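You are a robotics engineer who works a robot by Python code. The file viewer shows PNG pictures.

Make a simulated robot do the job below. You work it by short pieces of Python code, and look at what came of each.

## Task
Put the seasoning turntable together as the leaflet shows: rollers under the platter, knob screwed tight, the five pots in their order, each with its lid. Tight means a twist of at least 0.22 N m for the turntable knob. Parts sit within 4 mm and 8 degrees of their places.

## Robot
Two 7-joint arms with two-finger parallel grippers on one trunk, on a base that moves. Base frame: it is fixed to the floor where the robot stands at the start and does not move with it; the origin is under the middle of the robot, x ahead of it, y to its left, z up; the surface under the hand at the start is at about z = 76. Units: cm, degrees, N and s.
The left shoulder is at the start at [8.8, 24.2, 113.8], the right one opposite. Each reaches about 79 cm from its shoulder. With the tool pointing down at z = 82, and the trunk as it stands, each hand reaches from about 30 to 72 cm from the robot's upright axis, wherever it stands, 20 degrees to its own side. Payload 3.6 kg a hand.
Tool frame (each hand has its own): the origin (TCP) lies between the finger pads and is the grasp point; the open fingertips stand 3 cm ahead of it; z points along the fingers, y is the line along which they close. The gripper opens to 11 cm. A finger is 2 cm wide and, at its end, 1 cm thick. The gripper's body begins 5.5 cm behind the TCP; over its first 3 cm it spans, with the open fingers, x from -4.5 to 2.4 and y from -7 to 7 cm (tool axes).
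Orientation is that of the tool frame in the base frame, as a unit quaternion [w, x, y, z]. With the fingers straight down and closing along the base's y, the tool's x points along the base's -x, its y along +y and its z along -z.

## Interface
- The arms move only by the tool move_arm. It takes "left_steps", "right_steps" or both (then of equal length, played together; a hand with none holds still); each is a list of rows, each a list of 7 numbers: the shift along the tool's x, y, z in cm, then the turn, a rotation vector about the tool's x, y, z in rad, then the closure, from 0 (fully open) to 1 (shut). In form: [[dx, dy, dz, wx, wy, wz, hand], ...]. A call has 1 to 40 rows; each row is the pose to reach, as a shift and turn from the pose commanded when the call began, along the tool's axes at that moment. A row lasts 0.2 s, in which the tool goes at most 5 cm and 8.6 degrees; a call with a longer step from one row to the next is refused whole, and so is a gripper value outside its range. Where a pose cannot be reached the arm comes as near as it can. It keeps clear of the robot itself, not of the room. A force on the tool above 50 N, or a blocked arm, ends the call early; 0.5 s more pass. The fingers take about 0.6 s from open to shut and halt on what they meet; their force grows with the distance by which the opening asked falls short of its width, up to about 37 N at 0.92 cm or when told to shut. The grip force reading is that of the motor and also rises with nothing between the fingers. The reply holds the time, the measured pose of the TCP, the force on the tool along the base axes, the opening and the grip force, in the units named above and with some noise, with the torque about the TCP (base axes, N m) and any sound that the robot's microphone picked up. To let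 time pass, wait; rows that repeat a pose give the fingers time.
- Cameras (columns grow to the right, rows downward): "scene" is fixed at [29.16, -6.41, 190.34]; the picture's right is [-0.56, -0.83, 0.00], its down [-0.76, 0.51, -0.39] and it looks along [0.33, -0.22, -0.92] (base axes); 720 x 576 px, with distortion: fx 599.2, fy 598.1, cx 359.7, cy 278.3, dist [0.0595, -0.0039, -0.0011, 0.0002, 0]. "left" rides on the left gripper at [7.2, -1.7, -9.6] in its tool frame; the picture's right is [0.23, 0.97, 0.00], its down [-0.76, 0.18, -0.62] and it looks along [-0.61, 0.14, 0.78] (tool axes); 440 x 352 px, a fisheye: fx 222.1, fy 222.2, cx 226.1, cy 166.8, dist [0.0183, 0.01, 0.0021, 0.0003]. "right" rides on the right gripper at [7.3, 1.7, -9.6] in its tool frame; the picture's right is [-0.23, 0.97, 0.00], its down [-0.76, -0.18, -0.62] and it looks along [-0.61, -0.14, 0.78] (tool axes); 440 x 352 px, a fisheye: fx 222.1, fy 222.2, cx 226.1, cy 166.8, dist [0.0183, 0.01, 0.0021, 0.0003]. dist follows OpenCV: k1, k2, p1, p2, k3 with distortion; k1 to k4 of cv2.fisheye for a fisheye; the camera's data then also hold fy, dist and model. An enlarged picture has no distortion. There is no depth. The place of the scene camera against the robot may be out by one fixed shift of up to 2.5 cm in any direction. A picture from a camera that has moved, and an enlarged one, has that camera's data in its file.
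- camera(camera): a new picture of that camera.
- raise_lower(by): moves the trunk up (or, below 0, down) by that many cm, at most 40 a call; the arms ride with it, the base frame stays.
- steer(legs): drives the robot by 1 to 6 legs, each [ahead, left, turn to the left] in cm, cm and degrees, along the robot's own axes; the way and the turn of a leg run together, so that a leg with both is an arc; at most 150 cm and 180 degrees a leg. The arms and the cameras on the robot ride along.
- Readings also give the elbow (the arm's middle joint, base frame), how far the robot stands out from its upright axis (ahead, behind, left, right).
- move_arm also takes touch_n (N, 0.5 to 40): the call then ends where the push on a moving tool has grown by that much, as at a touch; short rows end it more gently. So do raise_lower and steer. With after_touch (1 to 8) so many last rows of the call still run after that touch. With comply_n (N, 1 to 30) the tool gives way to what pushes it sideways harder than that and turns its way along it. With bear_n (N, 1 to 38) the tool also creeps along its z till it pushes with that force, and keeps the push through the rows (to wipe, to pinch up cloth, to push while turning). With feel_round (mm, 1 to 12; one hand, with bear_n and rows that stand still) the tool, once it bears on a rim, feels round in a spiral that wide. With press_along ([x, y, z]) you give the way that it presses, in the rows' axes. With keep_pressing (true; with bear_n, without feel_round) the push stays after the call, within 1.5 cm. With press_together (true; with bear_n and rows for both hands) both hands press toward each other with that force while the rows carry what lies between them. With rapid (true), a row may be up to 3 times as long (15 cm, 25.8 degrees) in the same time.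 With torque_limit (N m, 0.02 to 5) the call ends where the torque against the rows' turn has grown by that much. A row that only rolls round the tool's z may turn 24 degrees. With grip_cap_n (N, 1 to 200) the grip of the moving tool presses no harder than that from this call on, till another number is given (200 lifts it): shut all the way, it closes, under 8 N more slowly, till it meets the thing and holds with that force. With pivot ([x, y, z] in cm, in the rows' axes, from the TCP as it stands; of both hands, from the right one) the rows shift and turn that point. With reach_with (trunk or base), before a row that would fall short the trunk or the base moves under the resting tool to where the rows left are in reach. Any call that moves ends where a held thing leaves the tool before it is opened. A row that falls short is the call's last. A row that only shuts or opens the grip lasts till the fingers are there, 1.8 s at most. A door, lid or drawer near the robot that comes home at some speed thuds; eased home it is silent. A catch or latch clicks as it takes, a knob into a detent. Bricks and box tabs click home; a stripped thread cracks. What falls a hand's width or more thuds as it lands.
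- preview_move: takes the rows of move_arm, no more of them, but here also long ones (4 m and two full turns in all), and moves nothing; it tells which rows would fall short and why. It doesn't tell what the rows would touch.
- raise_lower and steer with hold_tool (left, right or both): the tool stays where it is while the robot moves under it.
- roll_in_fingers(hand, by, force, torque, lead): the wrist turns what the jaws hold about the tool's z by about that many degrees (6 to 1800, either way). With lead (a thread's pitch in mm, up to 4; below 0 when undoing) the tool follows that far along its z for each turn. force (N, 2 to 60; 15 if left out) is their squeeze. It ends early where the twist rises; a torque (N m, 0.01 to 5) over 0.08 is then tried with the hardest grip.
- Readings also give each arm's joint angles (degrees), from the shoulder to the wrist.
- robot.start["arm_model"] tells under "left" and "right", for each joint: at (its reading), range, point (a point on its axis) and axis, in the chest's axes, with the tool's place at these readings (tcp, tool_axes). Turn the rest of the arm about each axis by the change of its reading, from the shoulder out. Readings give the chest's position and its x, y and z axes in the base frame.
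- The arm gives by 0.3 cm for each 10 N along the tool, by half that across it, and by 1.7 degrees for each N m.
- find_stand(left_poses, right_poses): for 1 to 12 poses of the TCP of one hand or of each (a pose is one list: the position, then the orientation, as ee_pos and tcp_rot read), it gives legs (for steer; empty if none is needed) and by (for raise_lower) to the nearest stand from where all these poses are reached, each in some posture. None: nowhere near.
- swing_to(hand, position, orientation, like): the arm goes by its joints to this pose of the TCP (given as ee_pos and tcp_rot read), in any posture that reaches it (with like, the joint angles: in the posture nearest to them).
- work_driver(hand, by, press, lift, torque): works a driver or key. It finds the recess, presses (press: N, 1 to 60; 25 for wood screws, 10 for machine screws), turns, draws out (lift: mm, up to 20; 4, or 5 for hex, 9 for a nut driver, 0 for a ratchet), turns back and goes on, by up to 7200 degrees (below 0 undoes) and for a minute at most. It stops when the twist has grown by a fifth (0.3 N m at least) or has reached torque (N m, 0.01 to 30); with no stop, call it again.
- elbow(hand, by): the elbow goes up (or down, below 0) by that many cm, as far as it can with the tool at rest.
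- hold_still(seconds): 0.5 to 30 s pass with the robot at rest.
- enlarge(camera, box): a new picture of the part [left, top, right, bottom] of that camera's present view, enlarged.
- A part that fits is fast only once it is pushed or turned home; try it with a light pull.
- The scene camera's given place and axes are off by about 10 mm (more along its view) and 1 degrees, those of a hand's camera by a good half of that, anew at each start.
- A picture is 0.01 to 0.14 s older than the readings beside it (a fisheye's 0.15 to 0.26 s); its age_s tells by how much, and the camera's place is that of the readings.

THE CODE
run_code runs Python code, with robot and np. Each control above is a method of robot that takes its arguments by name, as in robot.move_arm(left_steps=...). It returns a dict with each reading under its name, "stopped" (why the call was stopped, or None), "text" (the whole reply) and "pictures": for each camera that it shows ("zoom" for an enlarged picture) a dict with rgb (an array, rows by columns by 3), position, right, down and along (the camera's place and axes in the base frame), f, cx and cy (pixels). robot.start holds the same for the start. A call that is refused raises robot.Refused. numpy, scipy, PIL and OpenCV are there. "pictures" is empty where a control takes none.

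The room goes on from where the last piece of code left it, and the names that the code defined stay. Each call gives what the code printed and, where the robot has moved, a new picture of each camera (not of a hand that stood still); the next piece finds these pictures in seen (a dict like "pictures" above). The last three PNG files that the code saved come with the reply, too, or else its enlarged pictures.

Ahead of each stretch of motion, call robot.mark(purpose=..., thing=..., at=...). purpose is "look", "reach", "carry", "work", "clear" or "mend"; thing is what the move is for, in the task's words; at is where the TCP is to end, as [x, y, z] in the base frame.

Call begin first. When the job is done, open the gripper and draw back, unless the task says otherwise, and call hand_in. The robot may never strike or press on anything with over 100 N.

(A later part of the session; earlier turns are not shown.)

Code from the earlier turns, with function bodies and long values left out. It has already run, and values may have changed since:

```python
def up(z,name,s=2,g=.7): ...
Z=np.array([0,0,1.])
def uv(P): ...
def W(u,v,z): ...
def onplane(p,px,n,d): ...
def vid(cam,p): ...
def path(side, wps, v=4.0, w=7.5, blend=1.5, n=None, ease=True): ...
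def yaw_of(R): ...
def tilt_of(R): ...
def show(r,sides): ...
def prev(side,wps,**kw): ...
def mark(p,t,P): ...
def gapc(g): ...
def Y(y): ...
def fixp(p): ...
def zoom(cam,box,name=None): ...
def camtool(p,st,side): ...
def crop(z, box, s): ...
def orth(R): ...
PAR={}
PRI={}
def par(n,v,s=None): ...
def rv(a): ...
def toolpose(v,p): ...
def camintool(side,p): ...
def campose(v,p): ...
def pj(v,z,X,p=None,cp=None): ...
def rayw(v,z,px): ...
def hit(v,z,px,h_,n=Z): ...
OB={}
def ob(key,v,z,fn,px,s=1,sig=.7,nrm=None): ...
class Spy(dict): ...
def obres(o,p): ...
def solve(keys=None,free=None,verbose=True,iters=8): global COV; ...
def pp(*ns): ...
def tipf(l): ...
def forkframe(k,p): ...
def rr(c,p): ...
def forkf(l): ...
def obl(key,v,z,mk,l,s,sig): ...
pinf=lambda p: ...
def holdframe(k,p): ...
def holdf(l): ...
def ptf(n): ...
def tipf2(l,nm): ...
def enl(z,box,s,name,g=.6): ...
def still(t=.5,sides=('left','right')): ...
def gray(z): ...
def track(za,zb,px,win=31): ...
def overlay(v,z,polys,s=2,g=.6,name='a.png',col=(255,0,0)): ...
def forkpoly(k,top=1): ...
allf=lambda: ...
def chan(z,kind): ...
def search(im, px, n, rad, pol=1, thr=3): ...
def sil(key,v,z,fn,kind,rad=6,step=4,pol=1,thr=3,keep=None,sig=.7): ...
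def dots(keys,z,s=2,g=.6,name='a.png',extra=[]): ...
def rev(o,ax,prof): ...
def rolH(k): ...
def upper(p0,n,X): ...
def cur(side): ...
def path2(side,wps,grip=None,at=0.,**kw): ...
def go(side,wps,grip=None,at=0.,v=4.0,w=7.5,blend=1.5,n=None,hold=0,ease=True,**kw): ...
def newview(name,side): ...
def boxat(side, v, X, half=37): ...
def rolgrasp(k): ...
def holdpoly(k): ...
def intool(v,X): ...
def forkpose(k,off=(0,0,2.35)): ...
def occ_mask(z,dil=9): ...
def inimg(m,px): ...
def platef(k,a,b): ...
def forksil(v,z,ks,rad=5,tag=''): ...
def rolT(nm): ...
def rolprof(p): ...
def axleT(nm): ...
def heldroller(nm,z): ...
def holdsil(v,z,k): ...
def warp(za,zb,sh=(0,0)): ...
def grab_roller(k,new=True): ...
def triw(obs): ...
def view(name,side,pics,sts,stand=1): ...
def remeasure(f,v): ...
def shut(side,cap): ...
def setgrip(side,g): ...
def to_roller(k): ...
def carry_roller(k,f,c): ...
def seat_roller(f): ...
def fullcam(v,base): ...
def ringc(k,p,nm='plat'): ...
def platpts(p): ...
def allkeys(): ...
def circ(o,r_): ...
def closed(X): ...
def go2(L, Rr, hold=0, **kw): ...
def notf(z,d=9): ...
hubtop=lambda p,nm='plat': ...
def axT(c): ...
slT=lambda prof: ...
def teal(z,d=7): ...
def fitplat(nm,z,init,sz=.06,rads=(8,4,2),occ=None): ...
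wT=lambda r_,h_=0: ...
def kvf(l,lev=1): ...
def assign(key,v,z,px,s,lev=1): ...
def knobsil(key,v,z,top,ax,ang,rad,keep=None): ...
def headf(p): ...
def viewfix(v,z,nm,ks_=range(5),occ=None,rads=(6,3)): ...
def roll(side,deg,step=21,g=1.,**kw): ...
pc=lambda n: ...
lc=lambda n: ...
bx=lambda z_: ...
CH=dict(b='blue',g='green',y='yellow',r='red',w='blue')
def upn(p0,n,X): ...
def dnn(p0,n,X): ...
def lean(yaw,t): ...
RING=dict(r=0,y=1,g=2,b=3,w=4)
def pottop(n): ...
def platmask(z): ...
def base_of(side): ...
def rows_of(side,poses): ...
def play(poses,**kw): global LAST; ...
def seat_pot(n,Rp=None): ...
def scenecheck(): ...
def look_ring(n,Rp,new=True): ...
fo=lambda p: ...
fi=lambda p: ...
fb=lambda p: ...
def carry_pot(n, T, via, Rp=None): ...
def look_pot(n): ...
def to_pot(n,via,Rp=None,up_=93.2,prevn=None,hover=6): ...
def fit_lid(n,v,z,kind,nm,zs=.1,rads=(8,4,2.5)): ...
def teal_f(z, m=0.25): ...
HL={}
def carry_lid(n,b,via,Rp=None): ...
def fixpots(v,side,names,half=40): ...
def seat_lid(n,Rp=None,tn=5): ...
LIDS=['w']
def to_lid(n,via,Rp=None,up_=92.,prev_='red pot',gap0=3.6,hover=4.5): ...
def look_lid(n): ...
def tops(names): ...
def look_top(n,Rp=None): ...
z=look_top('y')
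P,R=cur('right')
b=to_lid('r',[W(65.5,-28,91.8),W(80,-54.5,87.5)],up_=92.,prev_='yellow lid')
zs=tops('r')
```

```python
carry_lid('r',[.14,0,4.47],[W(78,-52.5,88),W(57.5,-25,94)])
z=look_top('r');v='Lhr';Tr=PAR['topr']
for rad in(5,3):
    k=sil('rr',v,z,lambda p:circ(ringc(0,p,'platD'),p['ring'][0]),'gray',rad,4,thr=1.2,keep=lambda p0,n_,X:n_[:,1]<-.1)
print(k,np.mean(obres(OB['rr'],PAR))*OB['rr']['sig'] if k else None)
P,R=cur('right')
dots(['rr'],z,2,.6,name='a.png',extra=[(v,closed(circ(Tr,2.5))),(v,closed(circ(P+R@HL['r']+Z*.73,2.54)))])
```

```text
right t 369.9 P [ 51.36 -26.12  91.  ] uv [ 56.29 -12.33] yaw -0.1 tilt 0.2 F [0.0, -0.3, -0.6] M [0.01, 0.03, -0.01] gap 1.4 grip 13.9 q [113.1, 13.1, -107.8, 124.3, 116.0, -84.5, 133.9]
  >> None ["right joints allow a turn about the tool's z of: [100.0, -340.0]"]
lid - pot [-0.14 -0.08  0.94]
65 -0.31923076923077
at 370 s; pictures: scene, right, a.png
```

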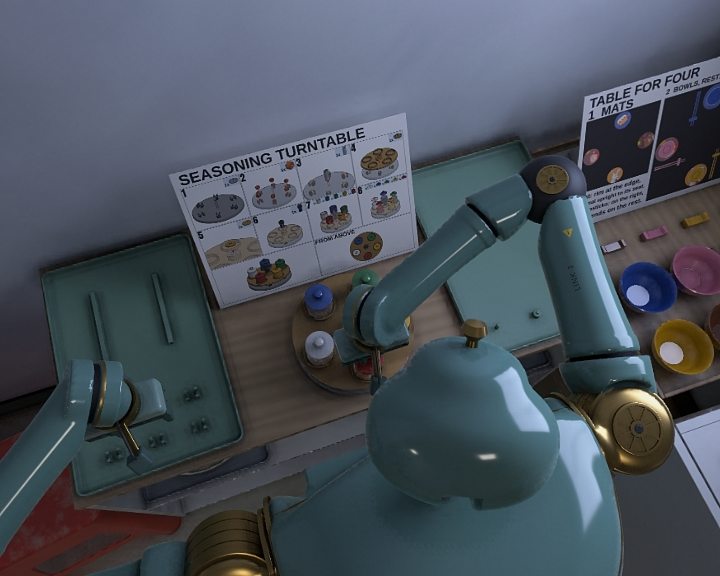

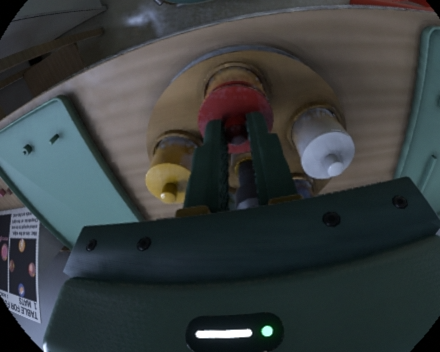

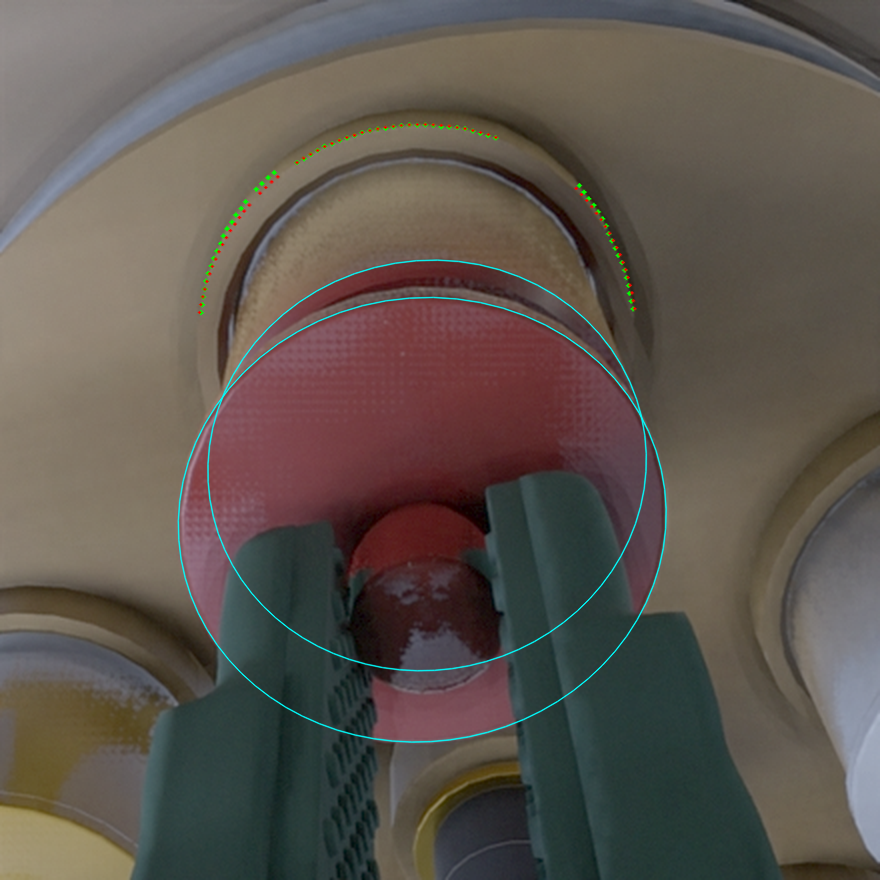

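```python
dz=seat_lid('r',tn=8)
```

```text
right t 371.9 P [ 51.51 -26.04  89.53] uv [ 56.41 -12.22] yaw -0.1 tilt 0.1 F [1.3, 0.0, 1.4] M [0.02, -0.02, 0.0] gap 1.4 grip 13.6 q [111.2, 12.5, -109.1, 123.2, 113.3, -83.7, 133.8]
  >> stopped in row 7 (right hand): the force on the tool changed by as much as was asked; the commanded pose now lies on the row's line, as far along as the tool got ["right joints allow a turn about the tool's z of: [100.0, -340.0]", "stopped in row 7 (right hand): the force on the tool changed by as much as was asked; the commanded pose now lies on the row's line, as far along as the tool got"]
dz -0.05 xy [-0.02  0.07 -0.05]
at 372 s; pictures: scene, right, c.png, b.png
```

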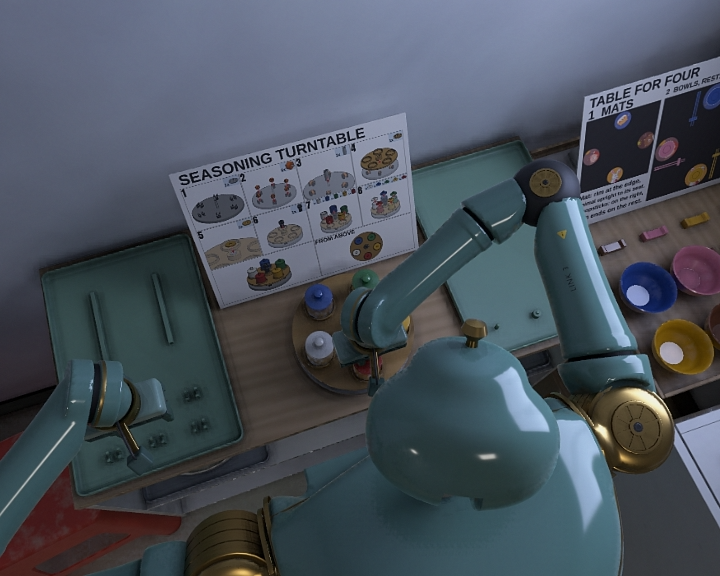

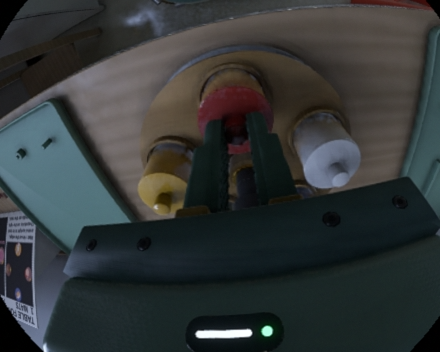

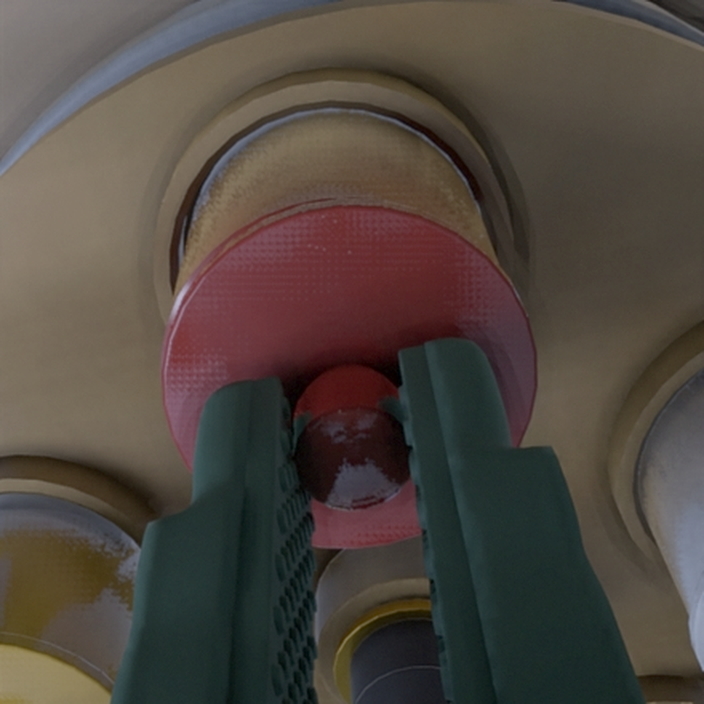

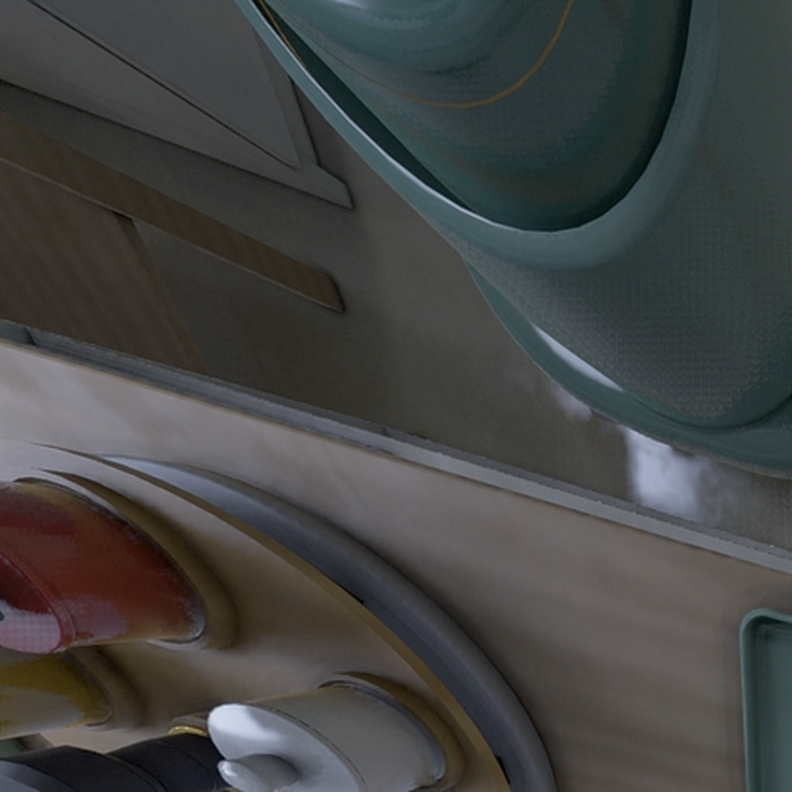

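```python
P0,R0_=cur('right');a=P0.copy();a[2]=95;E=W(56,-38,99)
wp=[(a,Y(0)),(W(55.5,-20,98.5),Y(0)),(E,Y(0))]
t=robot.preview_move(right_steps=rows_of('right',path2('right',wp)))['text'];assert 'every row' in t,t
mark('clear','red lid',E);setgrip('right',gapc(3.6))
go('right',wp,grip=gapc(8),at=.35,v=3.6,blend=1.5,hold=1)
zs=zoom('scene',[285,260,430,405]);ks=[];ex=[]
for n in 'wbgyr':
    nm='fin'+n;PAR.pop(nm,None);PRI.pop(nm,None);par(nm,PAR['top'+n]+Z*.27,[.3,.3,.02])
    for rad in(5,2.5):
        sil(nm+'s','S',zs,lambda p,nm=nm:circ(p[nm],2.53),CH[n] if n!='w' else 'gray',rad,3,thr=2);solve([nm+'s'],[nm],verbose=False)
    print(n,'lid - pot',uv(PAR[nm]-PAR['top'+n]),'lid - ring',uv(PAR[nm]-ringc(RING[n],PAR,'platD')),np.std(obres(OB[nm+'s'],PAR)).round(1));ks.append(nm+'s')
    ex+=[('S',closed(circ(ringc(RING[n],PAR,'platD'),3))),('S',closed(circ(PAR[nm]+Z*1.72,.72)))]
dots(ks,zs,1.7,.65,name='a.png',extra=ex)
up(zoom('scene',[165,105,435,405]),'b.png',1.7,.75)
up(zoom('right',[270,20,440,190]),'c.png',2,.6)
```

```text
right t 372.6 P [ 51.46 -26.06  89.53] uv [ 56.37 -12.25] yaw -0.1 tilt 0.1 F [0.4, 0.1, -0.4] M [0.01, 0.02, 0.01] gap 3.57 grip 0.0 q [111.3, 12.6, -109.1, 123.4, 113.3, -83.7, 133.9]
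  >> None ["right joints allow a turn about the tool's z of: [100.0, -340.0]"]
right t 375.6 P [ 44.7  -50.96  98.99] uv [ 56.1  -38.05] yaw 0.1 tilt 0.3 F [-0.4, 0.1, 0.2] M [0.02, -0.01, -0.02] gap 7.99 grip 0.0 q [130.4, 73.3, -110.0, 143.2, 135.2, -106.9, 102.6]
  >> None ["right joints allow a turn about the tool's z of: [70.0, -310.0]"]
w lid - pot [ 0.13 -0.17  0.27] lid - ring [ 0.07 -0.21  4.22] 0.2
b lid - pot [0.   0.06 0.27] lid - ring [0.06 0.03 4.22] 0.1
g lid - pot [ 0.08 -0.04  0.27] lid - ring [ 0.1  -0.05  4.22] 0.3
y lid - pot [0.02 0.13 0.28] lid - ring [0.05 0.13 4.23] 0.2
r lid - pot [0.07 0.09 0.28] lid - ring [0.01 0.11 4.22] 0.2
at 376 s; pictures: scene, right, a.png, b.png, c.png
```

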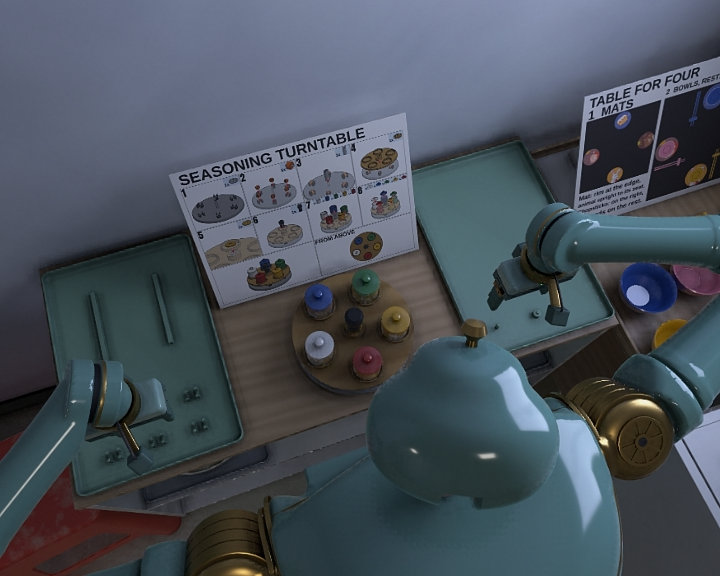

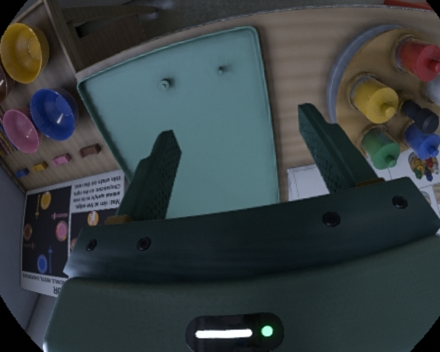

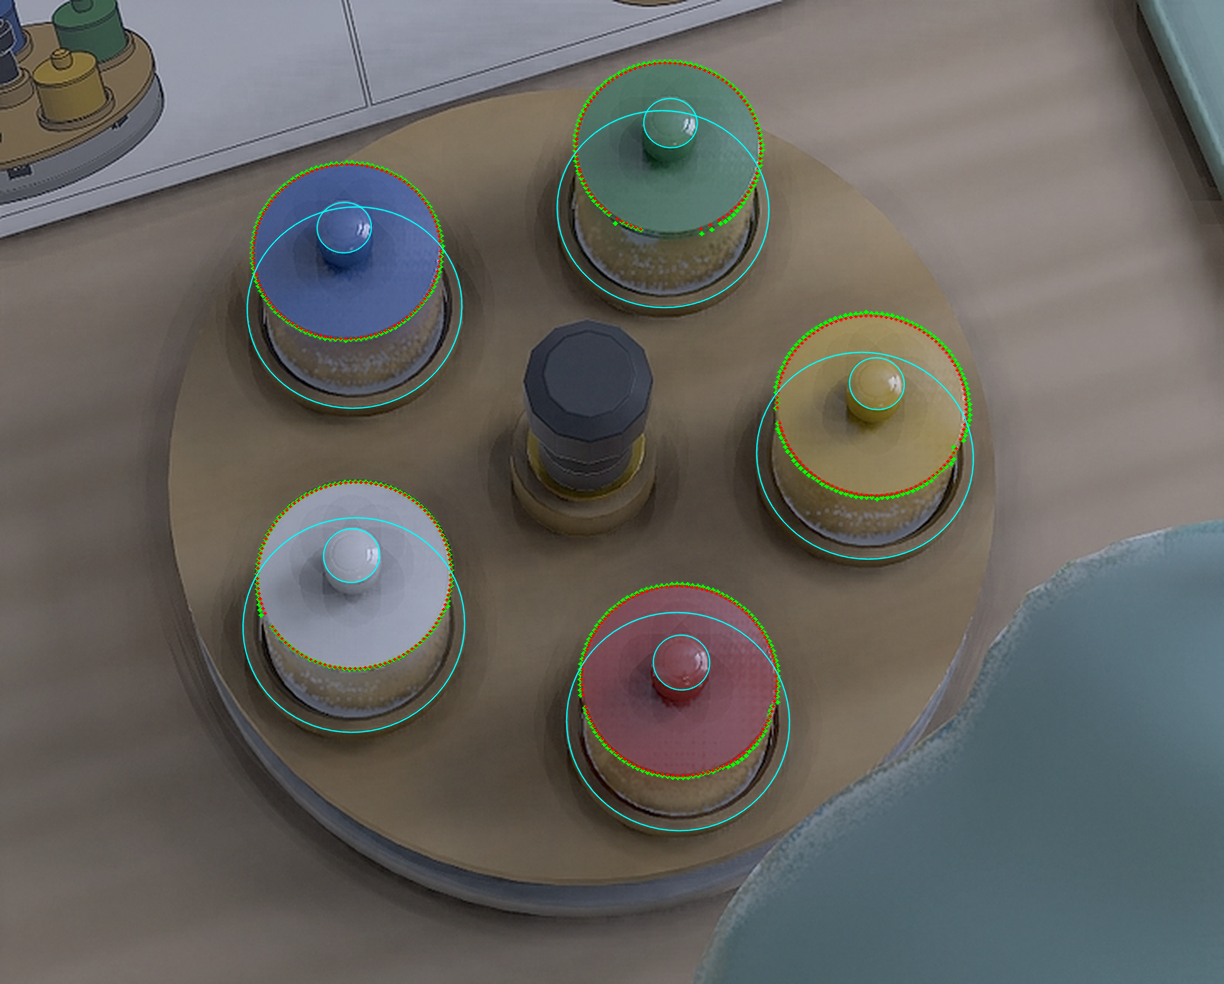

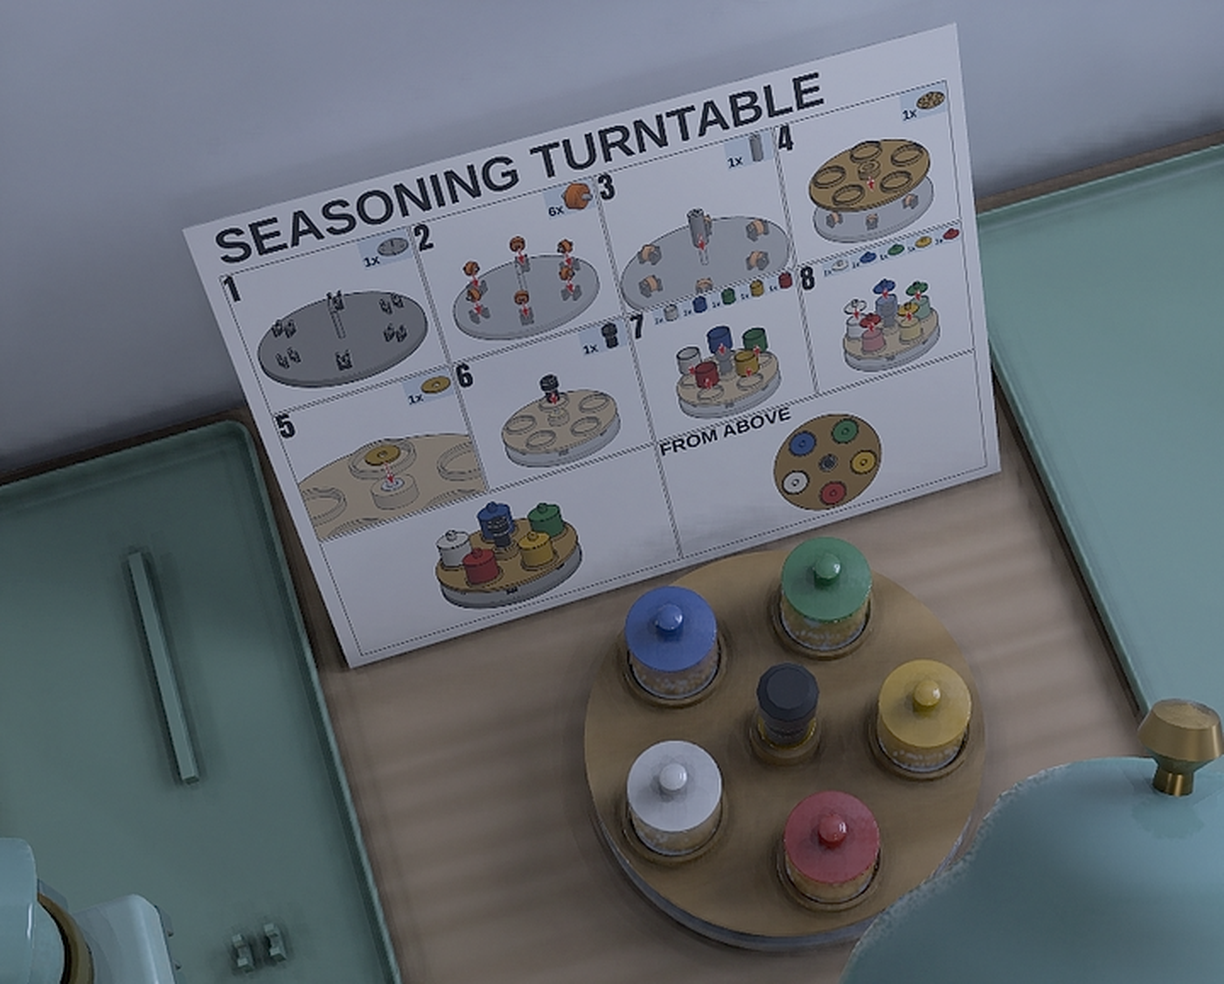

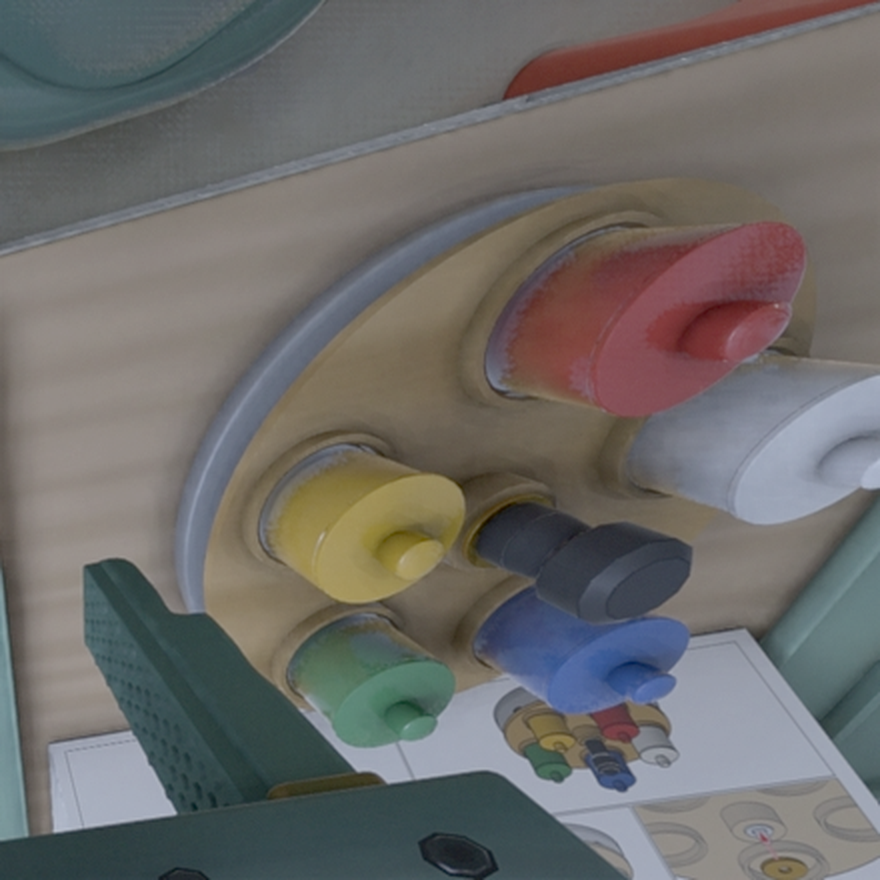

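Request:
hand_in()

```text
Handed in.
```

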